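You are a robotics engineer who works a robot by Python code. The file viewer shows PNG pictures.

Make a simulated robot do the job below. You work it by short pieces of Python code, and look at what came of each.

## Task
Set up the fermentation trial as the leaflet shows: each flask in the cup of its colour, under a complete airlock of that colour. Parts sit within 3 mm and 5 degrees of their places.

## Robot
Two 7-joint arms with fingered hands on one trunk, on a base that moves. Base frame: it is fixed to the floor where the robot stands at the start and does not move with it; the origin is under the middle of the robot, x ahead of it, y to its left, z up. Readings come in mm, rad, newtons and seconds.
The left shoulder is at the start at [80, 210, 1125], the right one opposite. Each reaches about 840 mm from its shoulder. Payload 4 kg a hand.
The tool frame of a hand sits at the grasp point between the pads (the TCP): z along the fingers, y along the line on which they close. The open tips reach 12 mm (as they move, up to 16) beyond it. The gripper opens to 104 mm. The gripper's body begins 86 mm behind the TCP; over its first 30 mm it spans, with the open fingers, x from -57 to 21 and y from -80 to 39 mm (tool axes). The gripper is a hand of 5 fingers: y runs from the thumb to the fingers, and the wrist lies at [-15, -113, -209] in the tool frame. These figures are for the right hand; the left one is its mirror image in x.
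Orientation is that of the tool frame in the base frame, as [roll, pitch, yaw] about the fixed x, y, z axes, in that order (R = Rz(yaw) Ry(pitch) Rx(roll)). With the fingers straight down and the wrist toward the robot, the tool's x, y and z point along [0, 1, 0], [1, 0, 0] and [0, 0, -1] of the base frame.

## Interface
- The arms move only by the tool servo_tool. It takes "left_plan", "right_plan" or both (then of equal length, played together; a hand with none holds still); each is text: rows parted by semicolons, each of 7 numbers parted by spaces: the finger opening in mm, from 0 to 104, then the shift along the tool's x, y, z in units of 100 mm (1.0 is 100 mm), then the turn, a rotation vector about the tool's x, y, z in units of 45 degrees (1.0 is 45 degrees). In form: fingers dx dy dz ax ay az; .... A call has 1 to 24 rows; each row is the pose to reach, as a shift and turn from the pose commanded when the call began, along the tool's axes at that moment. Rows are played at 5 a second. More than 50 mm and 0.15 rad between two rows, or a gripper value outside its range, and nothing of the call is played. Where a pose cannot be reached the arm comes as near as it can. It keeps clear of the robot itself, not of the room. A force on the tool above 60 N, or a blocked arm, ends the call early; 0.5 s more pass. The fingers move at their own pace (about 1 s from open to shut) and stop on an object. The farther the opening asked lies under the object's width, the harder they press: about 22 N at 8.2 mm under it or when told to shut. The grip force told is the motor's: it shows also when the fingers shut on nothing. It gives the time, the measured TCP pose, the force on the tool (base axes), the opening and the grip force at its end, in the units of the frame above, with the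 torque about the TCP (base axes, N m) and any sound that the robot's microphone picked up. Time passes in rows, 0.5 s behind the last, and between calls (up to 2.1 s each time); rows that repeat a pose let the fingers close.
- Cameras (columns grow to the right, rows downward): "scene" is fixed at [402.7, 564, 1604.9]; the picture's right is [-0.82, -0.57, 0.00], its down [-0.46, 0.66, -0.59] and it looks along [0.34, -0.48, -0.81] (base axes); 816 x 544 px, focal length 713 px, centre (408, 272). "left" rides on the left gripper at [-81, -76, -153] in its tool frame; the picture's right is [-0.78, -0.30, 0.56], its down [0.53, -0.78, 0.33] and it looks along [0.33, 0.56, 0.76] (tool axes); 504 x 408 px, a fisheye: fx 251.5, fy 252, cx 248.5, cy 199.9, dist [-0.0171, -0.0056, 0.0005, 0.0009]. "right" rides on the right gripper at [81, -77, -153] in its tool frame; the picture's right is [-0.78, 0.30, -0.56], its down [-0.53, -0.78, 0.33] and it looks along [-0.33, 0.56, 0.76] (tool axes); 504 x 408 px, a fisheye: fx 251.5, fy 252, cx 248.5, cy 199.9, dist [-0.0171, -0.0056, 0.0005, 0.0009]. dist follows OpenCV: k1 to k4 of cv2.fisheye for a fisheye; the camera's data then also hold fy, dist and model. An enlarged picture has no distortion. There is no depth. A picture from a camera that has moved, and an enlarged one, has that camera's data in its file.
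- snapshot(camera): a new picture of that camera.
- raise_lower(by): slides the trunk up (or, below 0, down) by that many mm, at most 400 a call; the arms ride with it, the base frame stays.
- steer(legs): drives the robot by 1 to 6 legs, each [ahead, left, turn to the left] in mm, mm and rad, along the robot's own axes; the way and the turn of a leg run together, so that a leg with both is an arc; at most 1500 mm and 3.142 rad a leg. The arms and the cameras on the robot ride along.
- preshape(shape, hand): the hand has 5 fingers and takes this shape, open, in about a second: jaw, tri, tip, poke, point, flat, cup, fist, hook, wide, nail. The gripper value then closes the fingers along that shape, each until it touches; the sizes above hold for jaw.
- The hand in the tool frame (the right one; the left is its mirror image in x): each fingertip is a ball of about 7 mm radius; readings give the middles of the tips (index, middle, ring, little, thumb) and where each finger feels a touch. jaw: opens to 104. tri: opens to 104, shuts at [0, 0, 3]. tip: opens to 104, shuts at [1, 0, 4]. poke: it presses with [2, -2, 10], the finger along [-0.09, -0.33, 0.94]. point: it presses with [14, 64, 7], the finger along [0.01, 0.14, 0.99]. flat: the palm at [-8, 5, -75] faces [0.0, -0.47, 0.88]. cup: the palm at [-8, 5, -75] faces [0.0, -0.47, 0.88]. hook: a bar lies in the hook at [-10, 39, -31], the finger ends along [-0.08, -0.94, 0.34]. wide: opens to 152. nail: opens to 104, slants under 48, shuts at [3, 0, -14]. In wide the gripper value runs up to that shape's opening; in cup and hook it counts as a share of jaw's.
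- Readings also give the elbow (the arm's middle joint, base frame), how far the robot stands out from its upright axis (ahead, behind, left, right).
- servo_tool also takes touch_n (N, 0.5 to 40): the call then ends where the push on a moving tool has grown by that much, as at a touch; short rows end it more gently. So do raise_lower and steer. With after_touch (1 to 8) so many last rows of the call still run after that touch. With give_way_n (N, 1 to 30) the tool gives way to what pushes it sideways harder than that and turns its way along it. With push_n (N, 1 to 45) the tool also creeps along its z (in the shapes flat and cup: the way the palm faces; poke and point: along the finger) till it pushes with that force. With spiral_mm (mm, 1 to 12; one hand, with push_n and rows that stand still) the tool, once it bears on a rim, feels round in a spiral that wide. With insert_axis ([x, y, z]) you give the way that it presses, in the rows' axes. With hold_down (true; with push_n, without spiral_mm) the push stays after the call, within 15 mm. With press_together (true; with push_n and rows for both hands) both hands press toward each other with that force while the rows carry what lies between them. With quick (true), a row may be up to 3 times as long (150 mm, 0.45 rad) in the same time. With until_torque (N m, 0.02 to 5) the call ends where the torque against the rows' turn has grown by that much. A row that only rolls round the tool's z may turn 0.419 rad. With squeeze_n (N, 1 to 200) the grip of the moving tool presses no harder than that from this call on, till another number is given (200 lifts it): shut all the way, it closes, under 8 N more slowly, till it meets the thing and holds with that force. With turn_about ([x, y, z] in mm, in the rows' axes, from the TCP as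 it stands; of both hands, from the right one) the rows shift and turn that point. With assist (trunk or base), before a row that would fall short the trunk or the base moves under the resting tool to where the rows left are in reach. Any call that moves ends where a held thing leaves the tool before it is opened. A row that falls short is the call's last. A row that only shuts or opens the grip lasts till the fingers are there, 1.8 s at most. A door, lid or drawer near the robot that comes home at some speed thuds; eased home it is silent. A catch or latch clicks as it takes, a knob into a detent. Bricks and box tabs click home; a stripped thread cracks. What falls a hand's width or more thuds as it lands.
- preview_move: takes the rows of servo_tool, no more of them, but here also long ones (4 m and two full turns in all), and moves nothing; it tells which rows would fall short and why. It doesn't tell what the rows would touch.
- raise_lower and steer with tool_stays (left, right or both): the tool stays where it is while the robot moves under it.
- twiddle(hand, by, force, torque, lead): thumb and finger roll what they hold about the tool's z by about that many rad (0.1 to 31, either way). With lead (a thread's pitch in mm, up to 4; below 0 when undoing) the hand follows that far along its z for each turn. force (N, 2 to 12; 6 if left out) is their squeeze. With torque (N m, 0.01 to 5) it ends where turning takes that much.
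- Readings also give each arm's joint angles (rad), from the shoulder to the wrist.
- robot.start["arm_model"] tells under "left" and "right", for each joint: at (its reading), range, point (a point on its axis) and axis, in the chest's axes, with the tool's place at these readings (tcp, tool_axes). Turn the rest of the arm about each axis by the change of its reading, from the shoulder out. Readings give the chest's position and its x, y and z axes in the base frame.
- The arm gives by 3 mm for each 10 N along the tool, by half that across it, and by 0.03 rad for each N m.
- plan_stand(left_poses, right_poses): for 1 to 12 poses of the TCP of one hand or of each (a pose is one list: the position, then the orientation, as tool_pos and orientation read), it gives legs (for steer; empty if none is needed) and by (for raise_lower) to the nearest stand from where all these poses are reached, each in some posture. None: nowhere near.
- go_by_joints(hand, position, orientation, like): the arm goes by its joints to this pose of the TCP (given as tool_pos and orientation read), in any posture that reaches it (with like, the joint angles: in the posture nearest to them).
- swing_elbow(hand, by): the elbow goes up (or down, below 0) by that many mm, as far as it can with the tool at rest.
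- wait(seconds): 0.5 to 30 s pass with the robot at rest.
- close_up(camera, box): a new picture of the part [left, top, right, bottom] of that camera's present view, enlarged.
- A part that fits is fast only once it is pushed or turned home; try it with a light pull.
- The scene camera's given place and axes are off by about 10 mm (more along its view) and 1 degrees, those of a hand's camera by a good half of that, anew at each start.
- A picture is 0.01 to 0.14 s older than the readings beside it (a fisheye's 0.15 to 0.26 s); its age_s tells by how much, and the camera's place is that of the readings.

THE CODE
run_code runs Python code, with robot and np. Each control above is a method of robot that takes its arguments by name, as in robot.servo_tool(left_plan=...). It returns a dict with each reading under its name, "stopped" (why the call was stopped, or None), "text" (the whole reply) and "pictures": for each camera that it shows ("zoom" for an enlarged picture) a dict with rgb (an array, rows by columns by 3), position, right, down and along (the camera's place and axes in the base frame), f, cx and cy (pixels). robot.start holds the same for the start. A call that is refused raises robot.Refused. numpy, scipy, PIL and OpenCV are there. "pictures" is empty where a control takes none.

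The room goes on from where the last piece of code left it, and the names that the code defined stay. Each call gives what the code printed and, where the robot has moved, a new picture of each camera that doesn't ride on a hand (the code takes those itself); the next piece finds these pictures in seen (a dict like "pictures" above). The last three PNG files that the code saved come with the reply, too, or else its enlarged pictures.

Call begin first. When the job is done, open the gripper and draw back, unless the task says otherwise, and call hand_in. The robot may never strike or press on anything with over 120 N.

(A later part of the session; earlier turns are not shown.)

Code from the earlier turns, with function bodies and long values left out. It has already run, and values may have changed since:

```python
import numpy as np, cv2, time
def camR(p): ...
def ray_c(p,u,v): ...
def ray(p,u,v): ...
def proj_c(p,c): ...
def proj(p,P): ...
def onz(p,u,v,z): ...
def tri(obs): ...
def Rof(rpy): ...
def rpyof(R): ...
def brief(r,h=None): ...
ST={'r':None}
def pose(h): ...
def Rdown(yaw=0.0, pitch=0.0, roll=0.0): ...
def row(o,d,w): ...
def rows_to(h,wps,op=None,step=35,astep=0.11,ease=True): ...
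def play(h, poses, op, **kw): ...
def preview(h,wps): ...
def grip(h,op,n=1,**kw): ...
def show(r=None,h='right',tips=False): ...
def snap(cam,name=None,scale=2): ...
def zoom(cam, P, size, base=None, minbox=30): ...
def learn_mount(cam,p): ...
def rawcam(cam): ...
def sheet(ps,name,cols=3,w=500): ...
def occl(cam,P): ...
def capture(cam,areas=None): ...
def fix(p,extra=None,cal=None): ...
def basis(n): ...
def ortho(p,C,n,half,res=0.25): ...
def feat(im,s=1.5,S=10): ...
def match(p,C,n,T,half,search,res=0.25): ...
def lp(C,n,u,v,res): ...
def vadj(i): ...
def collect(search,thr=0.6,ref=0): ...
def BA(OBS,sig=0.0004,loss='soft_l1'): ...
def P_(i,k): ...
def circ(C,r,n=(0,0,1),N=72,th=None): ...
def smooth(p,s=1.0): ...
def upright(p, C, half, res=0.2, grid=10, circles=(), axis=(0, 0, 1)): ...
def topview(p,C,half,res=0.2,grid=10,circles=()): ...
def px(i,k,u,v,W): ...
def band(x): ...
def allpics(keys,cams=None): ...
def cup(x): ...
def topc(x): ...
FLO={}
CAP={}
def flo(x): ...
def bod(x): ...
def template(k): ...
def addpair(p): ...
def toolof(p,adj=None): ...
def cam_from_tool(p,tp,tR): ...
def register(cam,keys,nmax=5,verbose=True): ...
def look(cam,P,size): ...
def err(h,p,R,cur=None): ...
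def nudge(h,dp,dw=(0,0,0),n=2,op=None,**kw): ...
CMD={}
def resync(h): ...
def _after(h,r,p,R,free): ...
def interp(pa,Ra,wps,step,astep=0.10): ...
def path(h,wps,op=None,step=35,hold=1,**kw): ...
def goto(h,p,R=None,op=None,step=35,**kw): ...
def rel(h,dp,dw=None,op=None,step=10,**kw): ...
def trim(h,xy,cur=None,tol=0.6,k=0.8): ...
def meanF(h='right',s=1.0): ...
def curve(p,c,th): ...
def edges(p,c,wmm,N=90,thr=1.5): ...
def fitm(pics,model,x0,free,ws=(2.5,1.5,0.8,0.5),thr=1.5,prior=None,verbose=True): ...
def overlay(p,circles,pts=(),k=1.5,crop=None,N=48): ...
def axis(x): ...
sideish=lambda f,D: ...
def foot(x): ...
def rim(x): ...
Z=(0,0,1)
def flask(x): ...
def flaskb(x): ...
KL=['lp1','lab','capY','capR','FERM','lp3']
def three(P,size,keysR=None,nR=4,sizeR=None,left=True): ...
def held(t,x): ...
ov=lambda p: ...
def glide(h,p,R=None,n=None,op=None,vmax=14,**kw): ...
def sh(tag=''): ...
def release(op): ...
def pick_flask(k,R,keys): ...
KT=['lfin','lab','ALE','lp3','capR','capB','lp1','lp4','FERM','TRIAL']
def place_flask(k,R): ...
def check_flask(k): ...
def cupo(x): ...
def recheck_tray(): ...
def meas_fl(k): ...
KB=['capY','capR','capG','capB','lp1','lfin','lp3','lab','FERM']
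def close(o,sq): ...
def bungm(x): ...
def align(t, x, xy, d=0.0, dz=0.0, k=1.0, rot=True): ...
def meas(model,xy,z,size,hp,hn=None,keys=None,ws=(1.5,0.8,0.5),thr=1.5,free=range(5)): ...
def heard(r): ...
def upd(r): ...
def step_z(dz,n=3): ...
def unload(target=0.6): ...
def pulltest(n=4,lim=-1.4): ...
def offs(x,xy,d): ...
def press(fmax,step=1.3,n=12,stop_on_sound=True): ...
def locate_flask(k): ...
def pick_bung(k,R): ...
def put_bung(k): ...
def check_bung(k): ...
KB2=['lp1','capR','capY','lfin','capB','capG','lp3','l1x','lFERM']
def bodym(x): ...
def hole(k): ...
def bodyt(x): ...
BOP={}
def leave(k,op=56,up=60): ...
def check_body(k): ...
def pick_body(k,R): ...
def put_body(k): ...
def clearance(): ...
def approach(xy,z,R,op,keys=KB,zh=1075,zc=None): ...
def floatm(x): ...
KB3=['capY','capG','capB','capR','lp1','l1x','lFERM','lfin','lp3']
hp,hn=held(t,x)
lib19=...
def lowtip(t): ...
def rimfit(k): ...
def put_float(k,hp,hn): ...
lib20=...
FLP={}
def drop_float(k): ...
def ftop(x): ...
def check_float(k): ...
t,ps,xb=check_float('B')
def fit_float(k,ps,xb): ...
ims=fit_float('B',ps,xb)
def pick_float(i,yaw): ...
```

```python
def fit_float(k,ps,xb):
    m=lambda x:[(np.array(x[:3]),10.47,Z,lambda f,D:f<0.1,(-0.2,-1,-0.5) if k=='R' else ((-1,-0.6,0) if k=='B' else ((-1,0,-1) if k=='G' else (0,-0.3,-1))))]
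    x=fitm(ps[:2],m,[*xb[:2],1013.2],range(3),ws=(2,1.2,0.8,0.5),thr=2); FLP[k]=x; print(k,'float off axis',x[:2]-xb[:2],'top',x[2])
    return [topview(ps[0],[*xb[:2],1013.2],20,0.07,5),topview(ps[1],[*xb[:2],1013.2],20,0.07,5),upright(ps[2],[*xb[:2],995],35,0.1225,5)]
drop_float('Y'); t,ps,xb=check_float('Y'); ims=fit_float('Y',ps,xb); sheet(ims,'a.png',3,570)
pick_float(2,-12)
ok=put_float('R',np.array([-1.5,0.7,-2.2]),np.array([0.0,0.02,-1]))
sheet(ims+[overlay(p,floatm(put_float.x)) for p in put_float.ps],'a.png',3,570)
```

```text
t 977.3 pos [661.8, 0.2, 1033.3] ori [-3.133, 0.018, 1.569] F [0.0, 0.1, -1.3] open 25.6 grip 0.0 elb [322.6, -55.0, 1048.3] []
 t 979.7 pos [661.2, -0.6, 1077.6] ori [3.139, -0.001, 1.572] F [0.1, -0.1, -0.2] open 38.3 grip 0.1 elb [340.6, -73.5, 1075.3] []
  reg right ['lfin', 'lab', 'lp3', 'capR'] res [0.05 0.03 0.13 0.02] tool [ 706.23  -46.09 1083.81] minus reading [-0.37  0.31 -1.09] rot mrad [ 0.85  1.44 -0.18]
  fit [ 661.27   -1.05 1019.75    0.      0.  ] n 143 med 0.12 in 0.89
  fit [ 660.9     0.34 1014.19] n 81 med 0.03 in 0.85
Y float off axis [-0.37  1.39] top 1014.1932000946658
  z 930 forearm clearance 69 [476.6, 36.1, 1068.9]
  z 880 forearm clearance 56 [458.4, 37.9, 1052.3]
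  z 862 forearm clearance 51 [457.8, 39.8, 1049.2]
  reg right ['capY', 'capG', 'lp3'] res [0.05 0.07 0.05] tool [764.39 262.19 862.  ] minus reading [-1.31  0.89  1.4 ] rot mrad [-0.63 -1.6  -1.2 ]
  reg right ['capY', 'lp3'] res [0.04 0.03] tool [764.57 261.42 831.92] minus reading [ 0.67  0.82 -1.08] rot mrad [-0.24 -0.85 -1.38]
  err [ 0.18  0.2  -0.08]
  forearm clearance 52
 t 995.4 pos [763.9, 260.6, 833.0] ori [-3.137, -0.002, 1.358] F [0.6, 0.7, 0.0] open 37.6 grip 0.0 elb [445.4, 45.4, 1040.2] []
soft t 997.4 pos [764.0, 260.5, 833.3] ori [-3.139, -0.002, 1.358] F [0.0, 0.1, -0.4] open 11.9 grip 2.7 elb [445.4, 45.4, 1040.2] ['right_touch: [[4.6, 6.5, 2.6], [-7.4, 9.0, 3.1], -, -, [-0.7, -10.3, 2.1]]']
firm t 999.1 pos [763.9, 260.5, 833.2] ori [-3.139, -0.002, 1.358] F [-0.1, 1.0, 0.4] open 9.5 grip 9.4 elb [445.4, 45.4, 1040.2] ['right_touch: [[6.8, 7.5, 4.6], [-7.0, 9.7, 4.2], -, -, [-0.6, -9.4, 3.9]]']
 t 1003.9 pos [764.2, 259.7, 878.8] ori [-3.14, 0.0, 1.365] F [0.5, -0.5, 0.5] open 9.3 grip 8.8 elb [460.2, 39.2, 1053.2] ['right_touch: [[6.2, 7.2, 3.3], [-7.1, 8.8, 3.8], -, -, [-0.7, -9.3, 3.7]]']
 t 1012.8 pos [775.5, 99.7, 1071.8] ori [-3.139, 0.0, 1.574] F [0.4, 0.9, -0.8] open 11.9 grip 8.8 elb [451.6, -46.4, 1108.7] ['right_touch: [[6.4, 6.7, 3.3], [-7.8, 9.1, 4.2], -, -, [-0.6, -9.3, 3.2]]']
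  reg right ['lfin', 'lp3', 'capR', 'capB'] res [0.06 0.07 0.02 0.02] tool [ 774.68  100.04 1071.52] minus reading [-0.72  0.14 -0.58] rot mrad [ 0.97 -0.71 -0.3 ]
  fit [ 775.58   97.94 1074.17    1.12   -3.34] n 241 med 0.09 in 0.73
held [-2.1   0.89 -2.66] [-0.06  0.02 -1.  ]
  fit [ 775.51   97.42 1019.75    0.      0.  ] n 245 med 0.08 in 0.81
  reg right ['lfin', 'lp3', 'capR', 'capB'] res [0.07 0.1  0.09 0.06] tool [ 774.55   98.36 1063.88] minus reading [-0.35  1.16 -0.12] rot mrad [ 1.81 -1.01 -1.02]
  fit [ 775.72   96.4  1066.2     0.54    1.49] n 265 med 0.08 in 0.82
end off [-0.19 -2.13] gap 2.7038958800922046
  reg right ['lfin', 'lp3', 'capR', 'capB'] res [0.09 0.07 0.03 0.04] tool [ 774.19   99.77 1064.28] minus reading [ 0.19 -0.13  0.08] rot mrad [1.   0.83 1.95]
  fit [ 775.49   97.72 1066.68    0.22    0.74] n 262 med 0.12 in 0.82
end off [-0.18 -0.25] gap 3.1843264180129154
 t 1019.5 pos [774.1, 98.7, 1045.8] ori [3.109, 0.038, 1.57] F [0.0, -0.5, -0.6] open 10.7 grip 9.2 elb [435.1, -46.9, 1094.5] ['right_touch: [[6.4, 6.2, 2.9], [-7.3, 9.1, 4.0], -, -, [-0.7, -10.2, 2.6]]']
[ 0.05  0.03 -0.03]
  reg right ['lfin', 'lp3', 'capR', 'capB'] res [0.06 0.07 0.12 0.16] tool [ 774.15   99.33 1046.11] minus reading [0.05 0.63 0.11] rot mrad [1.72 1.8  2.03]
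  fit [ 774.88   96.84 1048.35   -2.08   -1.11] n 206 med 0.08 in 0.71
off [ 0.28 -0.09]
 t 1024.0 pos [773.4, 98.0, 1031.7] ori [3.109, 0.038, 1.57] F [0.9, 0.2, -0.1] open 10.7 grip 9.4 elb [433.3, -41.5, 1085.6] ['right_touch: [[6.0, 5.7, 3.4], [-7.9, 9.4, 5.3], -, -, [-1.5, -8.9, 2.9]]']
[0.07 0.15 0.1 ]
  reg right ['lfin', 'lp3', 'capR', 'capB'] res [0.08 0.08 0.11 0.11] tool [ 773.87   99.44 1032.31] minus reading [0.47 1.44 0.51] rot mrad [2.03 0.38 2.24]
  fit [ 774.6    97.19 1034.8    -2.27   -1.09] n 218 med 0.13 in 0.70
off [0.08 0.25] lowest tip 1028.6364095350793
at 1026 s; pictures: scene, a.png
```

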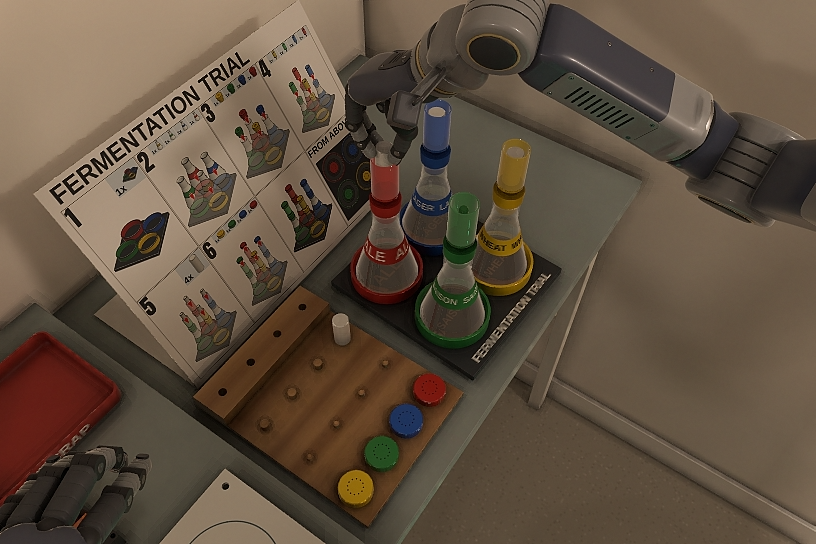

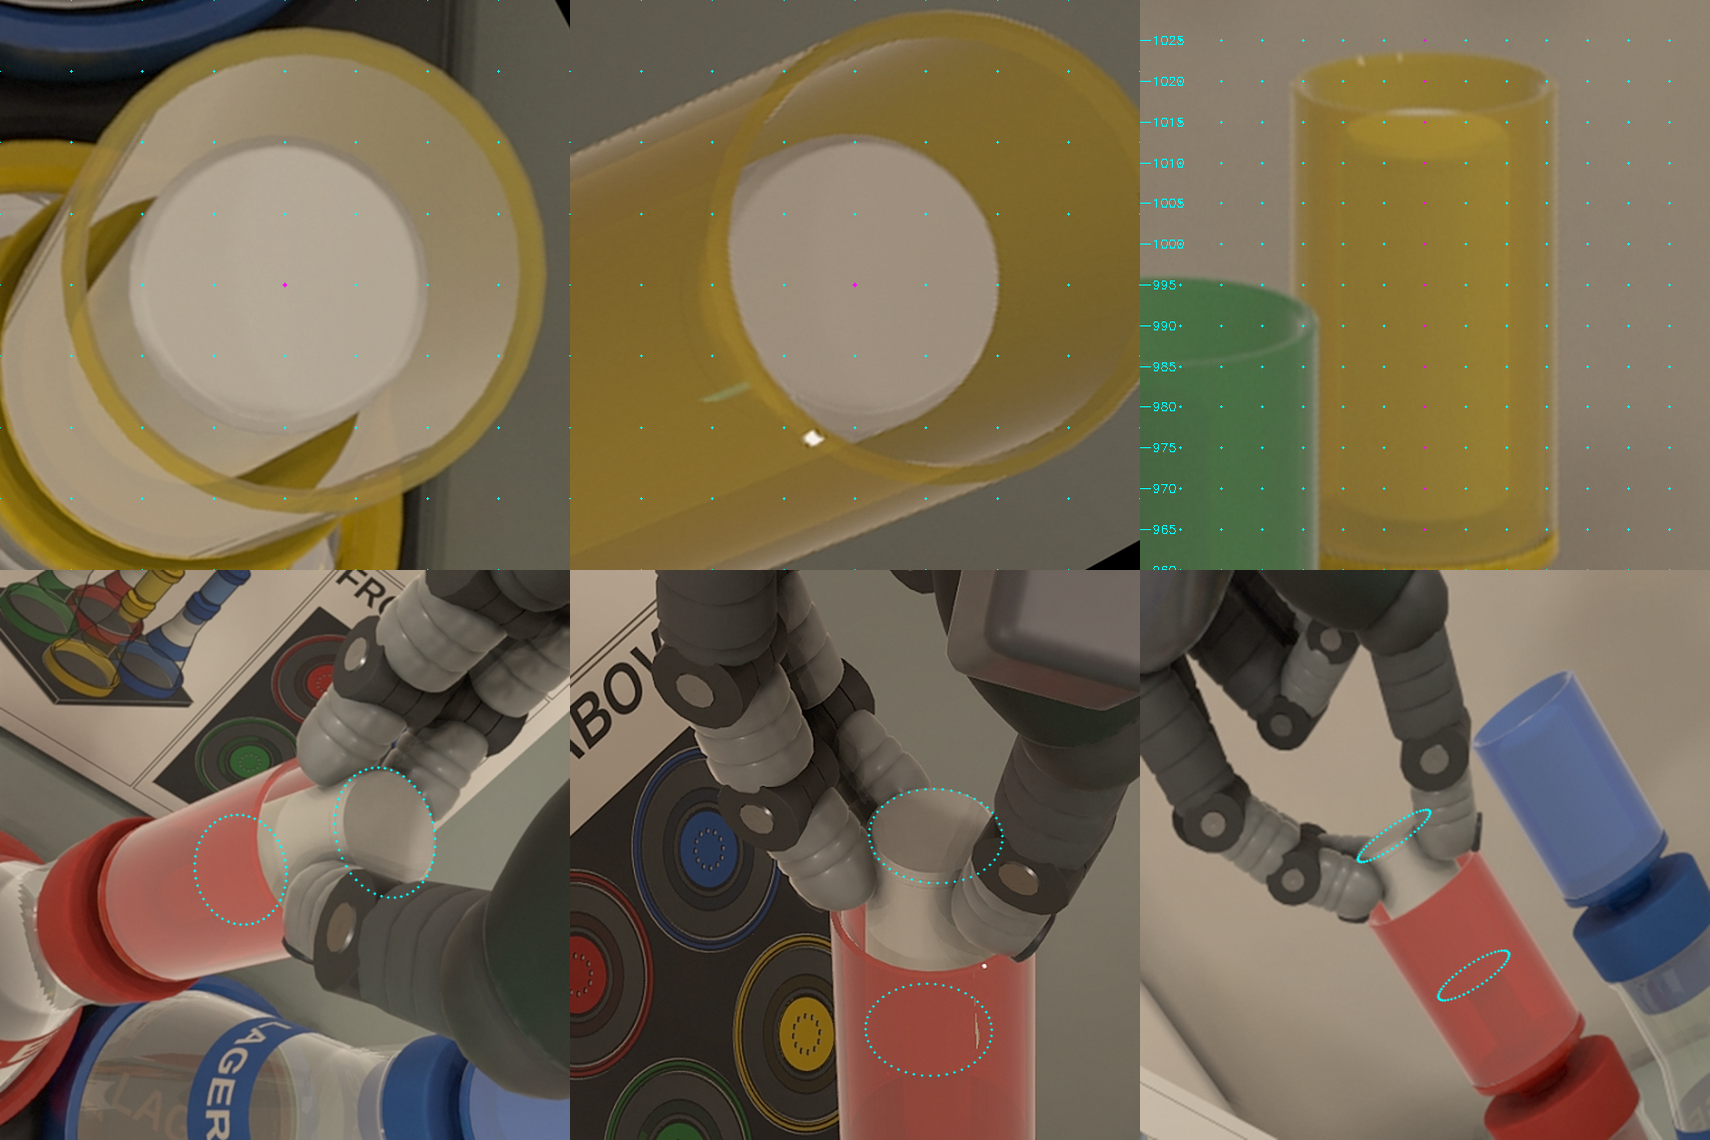

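```python
drop_float('R'); t,ps,xb=check_float('R'); ims=fit_float('R',ps,xb); sheet(ims,'a.png',3,570)
R=Rdown(-25); xy=FLO[3][:2]-(R@np.array([-0.8,1.2,0]))[:2]
t=approach(xy,832.0,R,38,KB3,zc=862)
register('left',KL,4,verbose=False)
sheet(ims+[look('right',[*xy,830],110),look('scene',[720,170,930],330),look('left',[720,170,930],330)],'a.png',3,570)
```

```text
t 1028.3 pos [773.2, 98.4, 1032.1] ori [3.109, 0.038, 1.57] F [-0.4, 0.4, -0.7] open 28.7 grip 0.0 elb [433.3, -41.5, 1085.6] []
 t 1030.9 pos [773.5, 99.2, 1076.7] ori [3.138, 0.003, 1.573] F [0.2, -0.5, 0.3] open 39.9 grip 0.0 elb [453.8, -47.7, 1112.4] []
  reg right ['lfin', 'lab', 'lp3', 'capR'] res [0.05 0.03 0.07 0.05] tool [ 819.96   52.67 1084.84] minus reading [0.66 0.27 0.24] rot mrad [ 0.38 -0.63 -0.86]
  fit [ 775.37   97.33 1019.75    0.      0.  ] n 144 med 0.10 in 0.90
  fit [ 774.49   98.01 1014.34] n 86 med 0.03 in 0.85
R float off axis [-0.87  0.68] top 1014.3445743125003
  z 930 forearm clearance 64 [461.7, 23.6, 1062.4]
  z 880 forearm clearance 48 [447.5, 30.5, 1050.6]
  z 862 forearm clearance 42 [442.4, 32.0, 1042.9]
  reg right ['lfin', 'lp3'] res [0.04 0.04] tool [766.15 212.52 861.6 ] minus reading [1.05 0.52 0.  ] rot mrad [0.61 1.46 0.37]
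  reg right ['lfin', 'lp3'] res [0.05 0.05] tool [765.06 211.96 831.92] minus reading [0.16 0.76 0.42] rot mrad [-0.06  0.28  0.26]
  err [ 0.13  0.59 -0.08]
  forearm clearance 38
 t 1044.3 pos [764.9, 211.2, 831.5] ori [3.141, 0.0, 1.132] F [0.6, -0.1, 0.7] open 38.5 grip 0.2 elb [435.2, 34.9, 1039.8] []
at 1044 s; pictures: scene, a.png
```

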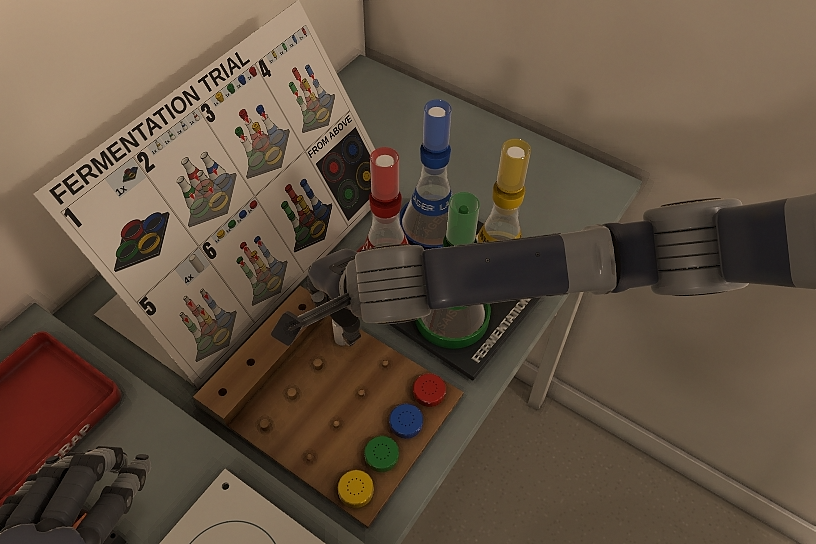

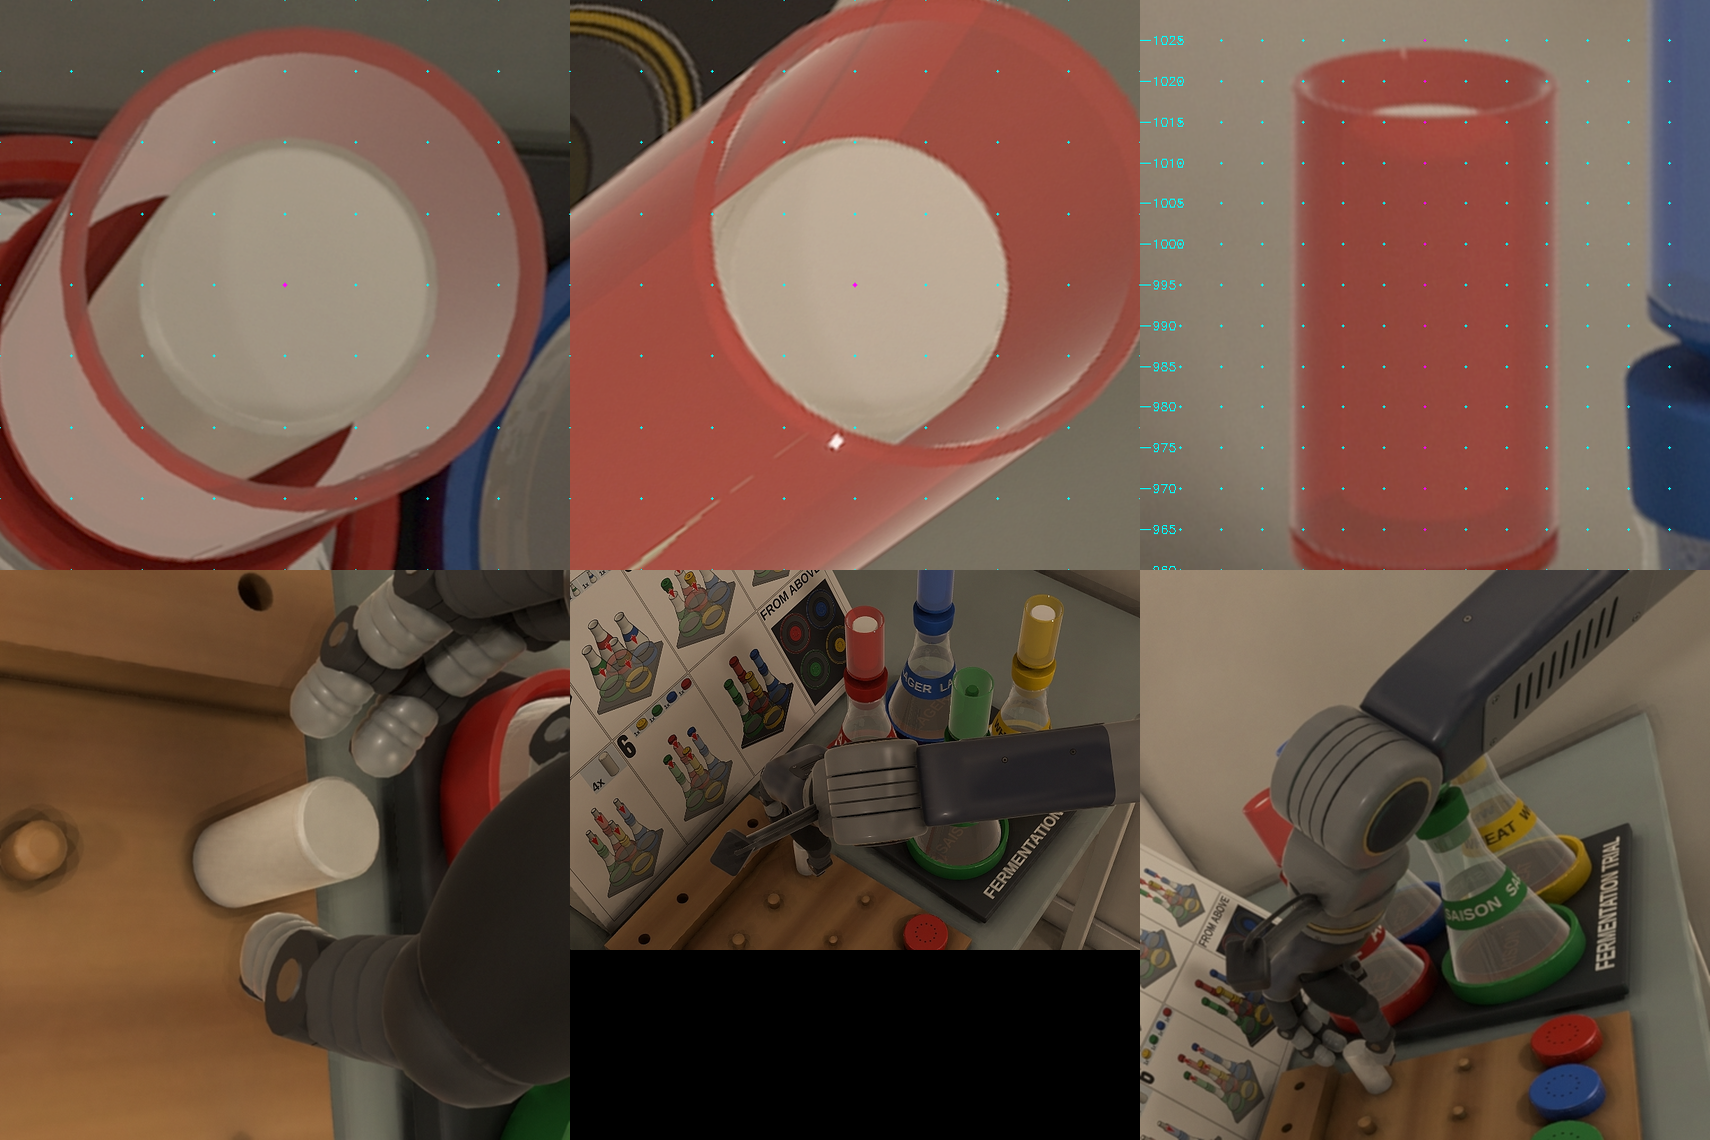

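```python
close(25,9)
r=rel('right',[0,0,18],step=2.5,touch_n=5); assert not r['stopped']
r=rel('right',[0,0,30],step=4,touch_n=5); sh(); assert not r['stopped'] and ST['r']['right_opening']>7
glide('right',CMD['right'][0]*[1,1,0]+[0,0,1100],vmax=25)
ok=put_float('G',np.array([-1.7,0.7,-2.2]),np.array([-0.01,0.02,-1]))
sheet([overlay(p,floatm(put_float.x)) for p in put_float.ps],'a.png',3,570)
```

```text
soft t 1046.5 pos [765.0, 211.3, 831.8] ori [3.139, 0.0, 1.132] F [-0.1, 0.6, -0.9] open 13.3 grip 2.8 elb [435.2, 34.9, 1039.8] ['right_touch: [[4.2, 5.0, 4.0], [-7.5, 8.8, 4.2], -, -, [-0.2, -11.4, 3.0]]']
firm t 1048.2 pos [764.9, 211.3, 831.7] ori [3.141, 0.0, 1.132] F [0.0, 0.5, 0.0] open 11.0 grip 5.8 elb [436.3, 37.1, 1039.0] ['right_touch: [[4.6, 6.5, 4.1], [-7.7, 10.6, 3.9], -, -, [0.4, -9.1, 2.6]]']
 t 1053.2 pos [764.4, 210.5, 881.1] ori [3.139, 0.0, 1.132] F [0.4, 0.2, -0.5] open 12.4 grip 6.7 elb [446.2, 32.2, 1046.7] ['right_touch: [[3.8, 4.7, 4.3], [-8.0, 10.1, 3.4], -, -, [-1.5, -8.5, 2.2]]']
 t 1061.3 pos [665.6, 105.8, 1070.5] ori [3.141, -0.002, 1.568] F [0.0, 0.6, 0.0] open 12.4 grip 6.2 elb [387.7, -48.9, 1066.9] ['right_touch: [[4.5, 4.6, 4.1], [-8.3, 9.5, 2.7], -, -, [-1.2, -8.7, 2.3]]']
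  reg right ['lfin', 'lp3', 'capR', 'capB'] res [0.07 0.07 0.06 0.07] tool [ 664.44  105.63 1070.31] minus reading [-1.16 -0.27 -0.29] rot mrad [-0.13  0.45  0.63]
  fit [ 665.65  101.1  1072.65    1.05   -1.95] n 273 med 0.08 in 0.82
held [-4.53  1.22 -2.35] [-0.03  0.02 -1.  ]
  fit [ 665.3   103.89 1019.75    0.      0.  ] n 241 med 0.11 in 0.74
  reg right ['lfin', 'lp3', 'capR', 'capB'] res [0.08 0.04 0.07 0.02] tool [ 664.87  107.81 1064.05] minus reading [-0.53 -0.59  0.85] rot mrad [ 3.16 -0.37 -0.57]
  fit [ 665.63  103.23 1066.06   -0.4    -0.07] n 264 med 0.13 in 0.72
end off [ 0.63 -0.6 ] gap 2.559203617220419
 t 1066.8 pos [664.5, 107.5, 1047.7] ori [3.124, 0.033, 1.569] F [-0.9, -0.5, 0.8] open 12.4 grip 6.7 elb [371.3, -41.4, 1054.2] ['right_touch: [[4.9, 5.6, 3.9], [-8.4, 10.6, 3.2], -, -, [-1.1, -9.4, 1.3]]']
[-0.3  -0.08  0.05]
  reg right ['lfin', 'lp3', 'capR', 'capB'] res [0.06 0.09 0.11 0.03] tool [ 664.45  108.16 1047.51] minus reading [-0.05  0.66 -0.19] rot mrad [ 2.32  0.49 -0.98]
  fit [ 664.42  104.15 1050.06   -1.46    0.75] n 204 med 0.16 in 0.61
off [-0.24 -0.07]
 t 1071.6 pos [664.9, 108.1, 1033.4] ori [3.122, 0.03, 1.57] F [-0.1, 0.0, 0.4] open 12.4 grip 6.7 elb [361.6, -36.2, 1045.2] ['right_touch: [[4.8, 5.6, 4.7], [-7.7, 9.3, 2.8], -, -, [-0.2, -8.2, 1.6]]']
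[ 0.04  0.   -0.25]
  reg right ['lfin', 'lp3', 'capR', 'capB'] res [0.07 0.08 0.04 0.02] tool [ 664.73  108.77 1032.99] minus reading [-0.17  0.67 -0.51] rot mrad [-0.1   0.42 -0.83]
  fit [ 664.8   104.68 1035.78   -1.26    0.26] n 223 med 0.15 in 0.67
off [0.05 0.68] lowest tip 1028.611268938787
at 1073 s; pictures: scene, a.png
```

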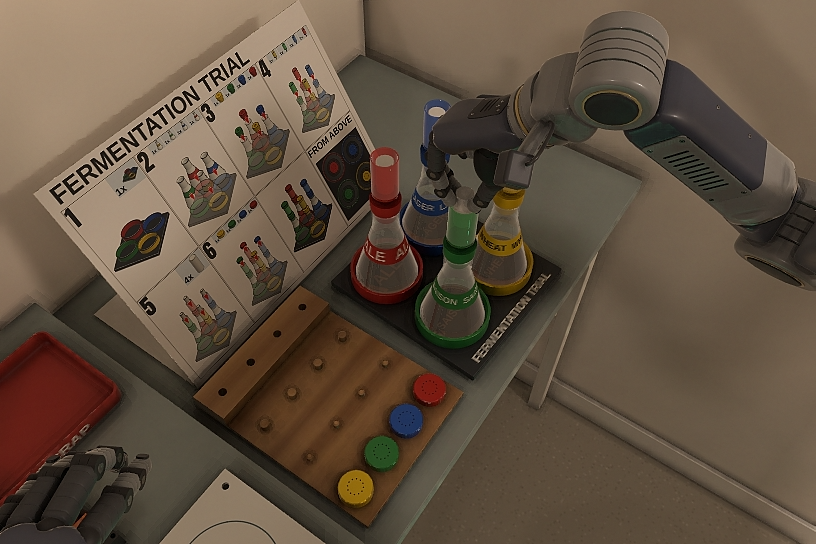

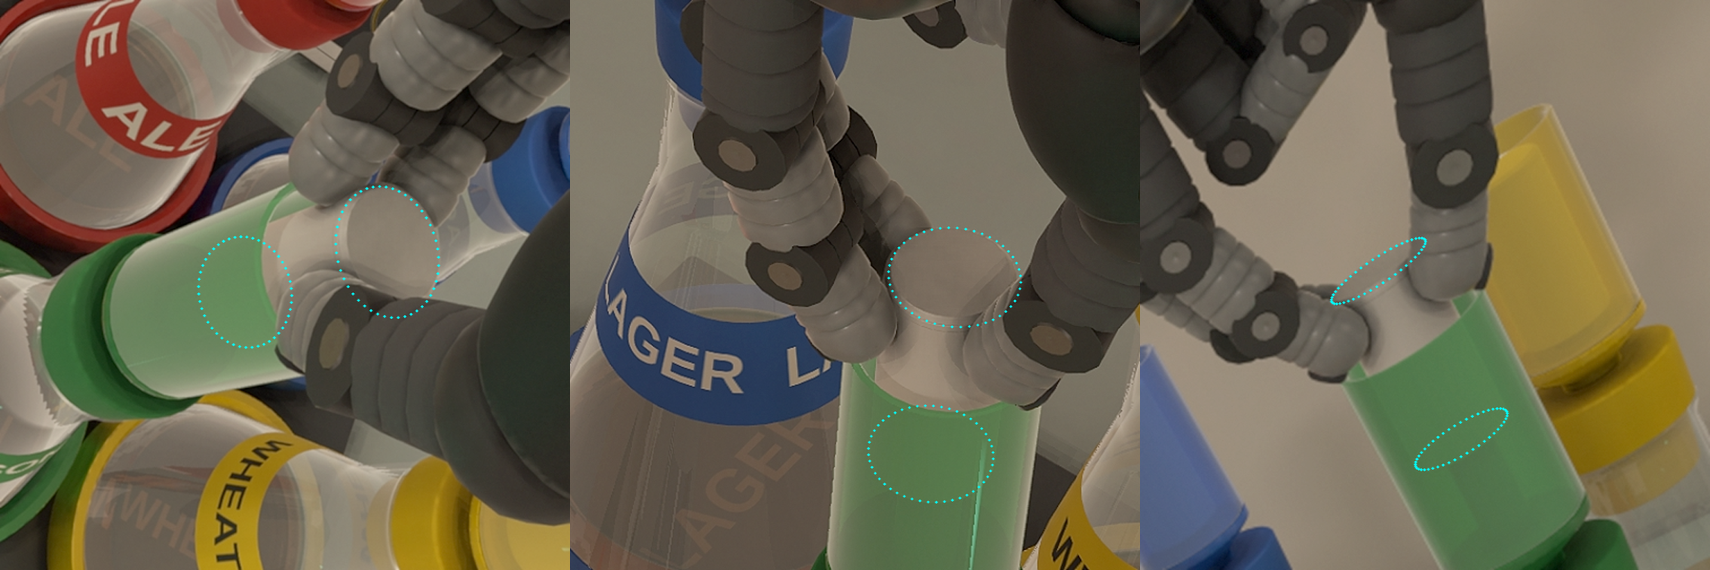

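```python
drop_float('G'); t,ps,xb=check_float('G'); ims=fit_float('G',ps,xb)
def capm(x):
    n=axis(x); o=np.array(x[:3]); g=x[5:] if len(x)>5 else CG
    return [(o-g[0]*n,g[1],n,lambda f,D:f<0.1),(o-g[2]*n,g[3],n,lambda f,D:f>0.0)]
CP={}
for k in 'YGBR':
    pp=allpics(['capsL' if k in 'YG' else 'capsR'])
    CP[k]=fitm(pp,capm,[*CAP[k],0,0,0.8,19.7,12.5,20],[0,1,5,6,7,8],ws=(1.5,1,0.5))
pp=allpics(['capsL'])
sheet(ims+[overlay(p,capm(CP['Y'])+capm(CP['G'])) for p in (pp[3],pp[4],pp[6])],'a.png',3,570)
```

```text
t 1075.7 pos [664.2, 108.1, 1034.7] ori [3.123, 0.03, 1.569] F [-0.2, -0.4, 0.2] open 25.6 grip 0.1 elb [360.2, -36.2, 1044.4] []
 t 1078.1 pos [664.0, 108.1, 1076.9] ori [-3.14, 0.005, 1.575] F [-0.1, -0.3, -0.2] open 36.6 grip 0.0 elb [393.2, -50.7, 1074.9] []
  reg right ['lfin', 'lab', 'lp3', 'capR'] res [0.04 0.09 0.12 0.06] tool [ 710.36   58.89 1084.8 ] minus reading [-0.44  0.59 -0.7 ] rot mrad [-0.72  0.2  -0.07]
  fit [ 665.33  104.08 1019.75    0.      0.  ] n 142 med 0.15 in 0.75
  fit [ 666.29  105.62 1014.28] n 89 med 0.03 in 0.89
G float off axis [0.95 1.54] top 1014.2778167561522
  fit [629.54 359.54 802.29   0.     0.     1.    19.76  11.87  19.78] n 782 med 0.08 in 0.84
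  fit [629.83 309.5  802.23   0.     0.     0.87  19.75  10.9   19.86] n 833 med 0.11 in 0.77
  fit [630.13 259.42 802.11   0.     0.     0.83  19.74  12.4   19.72] n 894 med 0.10 in 0.82
  fit [630.38 209.4  802.07   0.     0.     0.79  19.65  12.34  19.65] n 923 med 0.13 in 0.78
at 1081 s; pictures: scene, a.png
```

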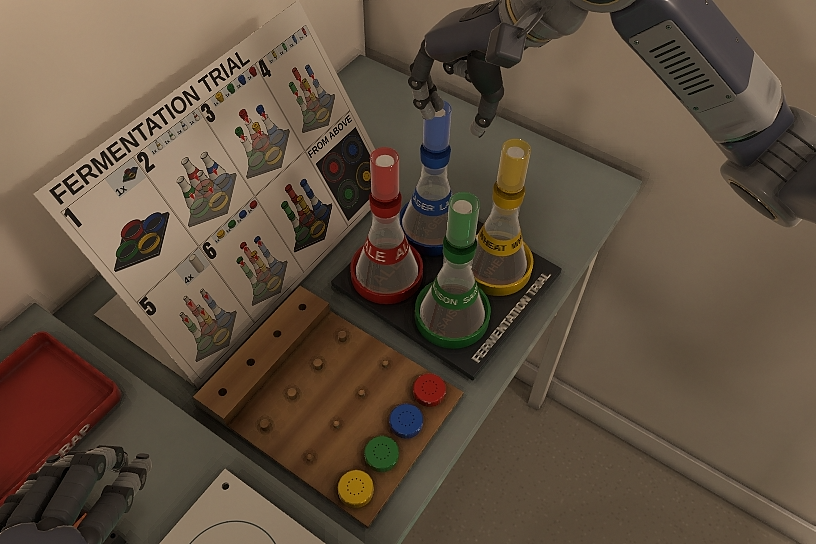

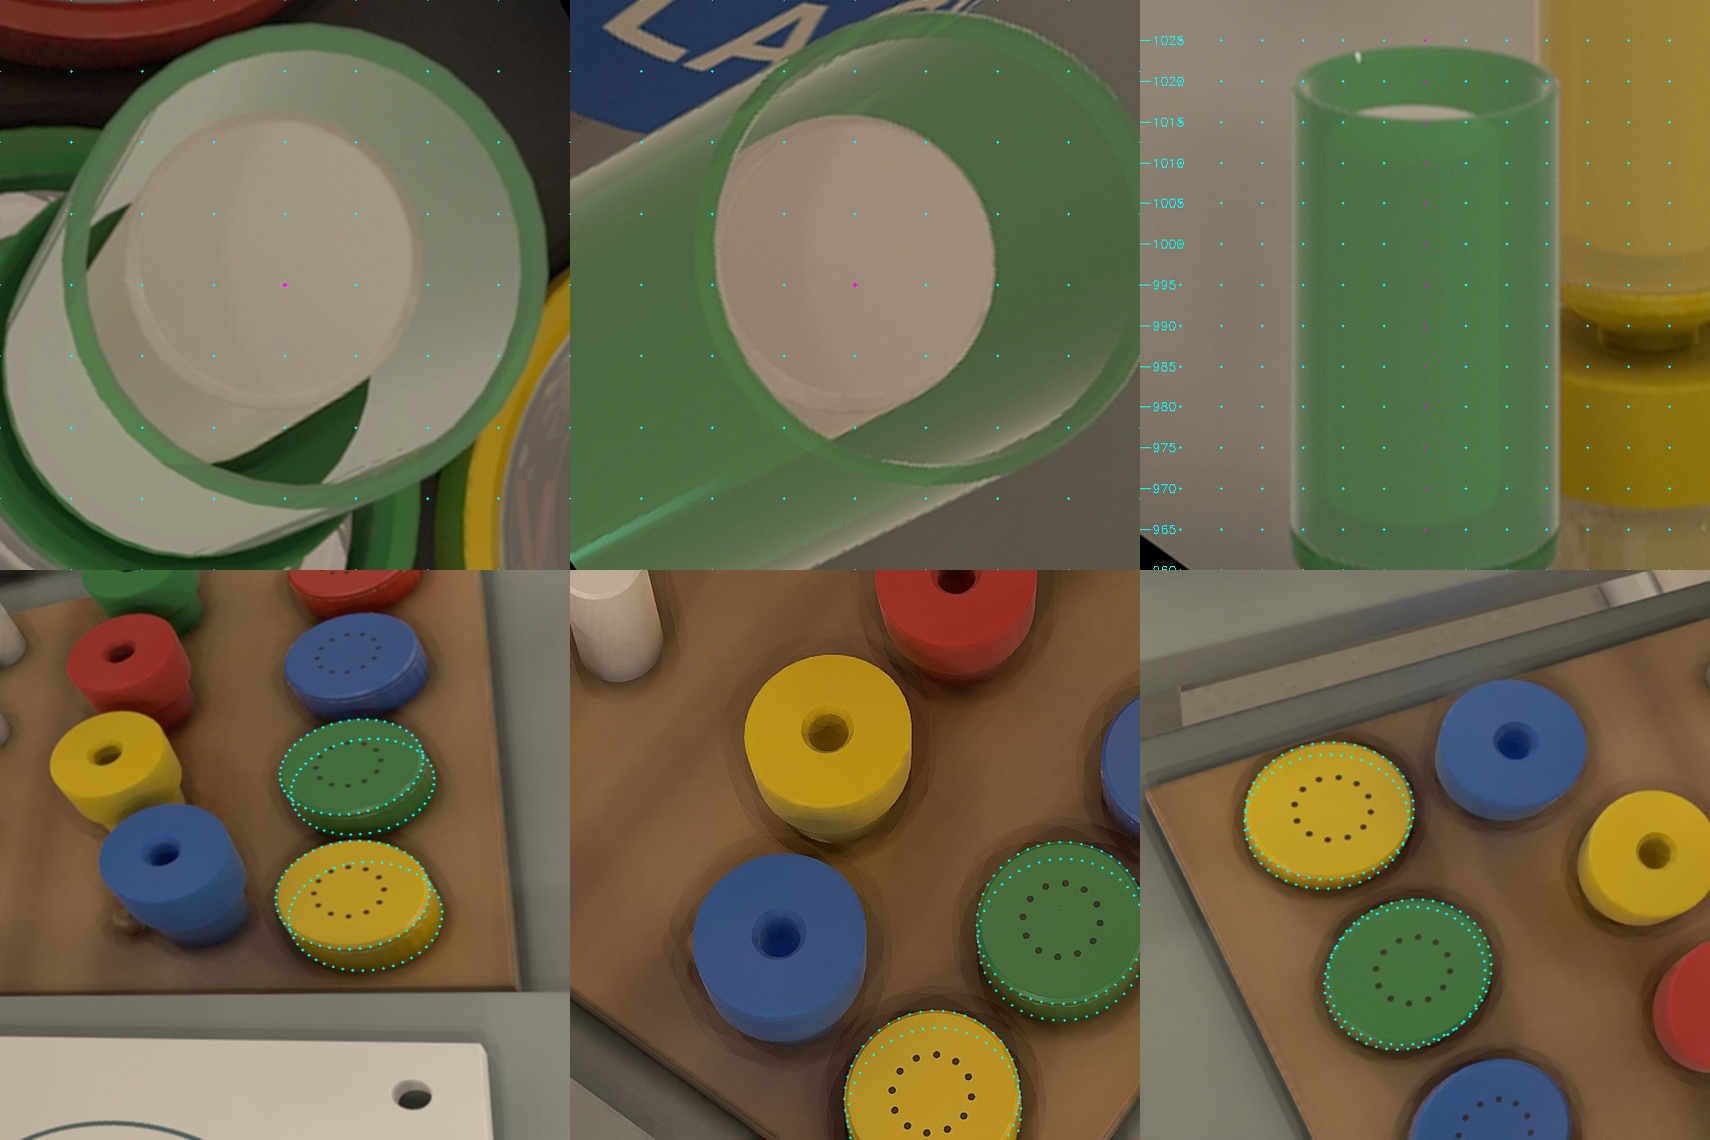

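```python
CG=np.array([0.85,19.72,12.3,19.72])
for L in (KT,KL,KB,KB2,KB3):
    for k in ('capY','capG','capB','capR'):
        if k in L: L.remove(k)
KL[:]=['lp1','lab','FERM','TION','lp3','lfin','l1x']; KT[:]=['lfin','lab','lp3','lp1','lp4','l1x','lFA','FERM','TRIAL']
KC=['lp1','l1x','lFERM','lp3','FERM','lfin']
def pick_cap(k,yaw=0):
    R=Rdown(yaw); xy=CP[k][:2]-(R@np.array([-0.8,0.8,0]))[:2]
    t=approach(xy,802.0,R,54,KC,zc=832)
    print('lowest tip',lowtip(t))
    close(44,15)
    r=rel('right',[0,0,16],step=2.5,touch_n=6); sh(); assert not r['stopped'] and ST['r']['right_opening']>22
    glide('right',CMD['right'][0]*[1,1,0]+[0,0,1080],vmax=25)
pick_cap('Y')
glide('right',[720,180,1090],vmax=25); meanF(); sh()
t,ps=three(pose('right')[0]-[0,0,5],60,KT)
x=fitm(ps,capm,[t[0][0]+1.2,t[0][1]-1.2,t[0][2]+0.5,0,0],range(5),ws=(2.5,1.5,0.8,0.5)); hp,hn=held(t,x); print(hp,hn)
sheet([overlay(p,capm(x)) for p in ps]+[upright(ps[2],x[:3]-[0,0,6],25,0.083,5)],'a.png',2,600)
```

```text
z 930 forearm clearance 106 [506.3, 48.6, 1096.9]
  z 880 forearm clearance 107 [491.7, 43.2, 1079.4]
  z 832 forearm clearance 107 [482.1, 43.5, 1067.4]
  reg right ['lp1', 'l1x', 'lFERM'] res [0.05 0.03 0.04] tool [629.09 361.15 832.78] minus reading [0.99 0.65 0.98] rot mrad [-2.62 -1.32  1.11]
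  reg right ['lp1', 'l1x', 'lp3'] res [0.04 0.05 0.03] tool [628.16 360.16 800.64] minus reading [-0.34  0.36 -0.86] rot mrad [-0.82 -1.19  1.08]
  err [-0.58 -0.18 -1.36]
  reg right ['lp1', 'l1x', 'lp3'] res [0.09 0.08 0.1 ] tool [628.91 360.55 801.56] minus reading [-0.59  1.25  0.06] rot mrad [-0.6  -0.61  0.63]
  err [ 0.17  0.21 -0.44]
  forearm clearance 112
 t 1095.2 pos [629.5, 359.3, 801.5] ori [-3.141, -0.002, 1.571] F [-0.9, 0.0, -0.6] open 51.7 grip 0.1 elb [473.1, 49.8, 1060.0] []
lowest tip 796.7515163580442
soft t 1097.6 pos [629.4, 359.2, 801.4] ori [-3.141, -0.002, 1.571] F [-0.1, -0.2, 0.1] open 33.5 grip 3.6 elb [472.1, 46.7, 1062.1] ['right_touch: [[6.6, 16.7, 4.5], [-8.1, 18.4, 3.6], -, -, [-0.8, -19.8, 3.0]]']
firm t 1099.3 pos [629.4, 359.2, 801.4] ori [-3.141, -0.002, 1.571] F [-0.9, 0.5, -0.3] open 31.4 grip 14.8 elb [472.1, 46.7, 1062.1] ['right_touch: [[6.7, 17.4, 4.0], [-7.4, 18.5, 4.5], -, -, [-0.4, -18.2, 3.1]]']
 t 1101.5 pos [628.2, 359.6, 818.1] ori [-3.141, -0.004, 1.571] F [0.0, -0.5, 0.2] open 31.3 grip 14.9 elb [479.1, 45.9, 1065.0] ['right_touch: [[6.7, 17.2, 3.6], [-8.0, 17.8, 4.4], -, -, [-1.6, -18.8, 3.0]]']
 t 1111.3 pos [719.6, 179.4, 1091.5] ori [-3.141, -0.004, 1.571] F [0.3, -0.5, 0.4] open 30.8 grip 14.6 elb [470.3, -87.2, 1215.0] ['right_touch: [[7.5, 16.8, 4.2], [-7.9, 18.2, 3.8], -, -, [-2.4, -19.0, 3.4]]']
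  reg right ['lp1', 'l1x', 'FERM', 'TRIAL'] res [0.02 0.06 0.06 0.05] tool [ 719.69  180.24 1090.97] minus reading [ 0.09  0.84 -0.53] rot mrad [-1.52  0.22  1.46]
  fit [ 720.49  177.81 1091.78   -0.05    1.56] n 245 med 0.13 in 0.69
[-2.43  0.79 -0.82] [ 0.03 -0.   -1.  ]
at 1111 s; pictures: scene, a.png
```

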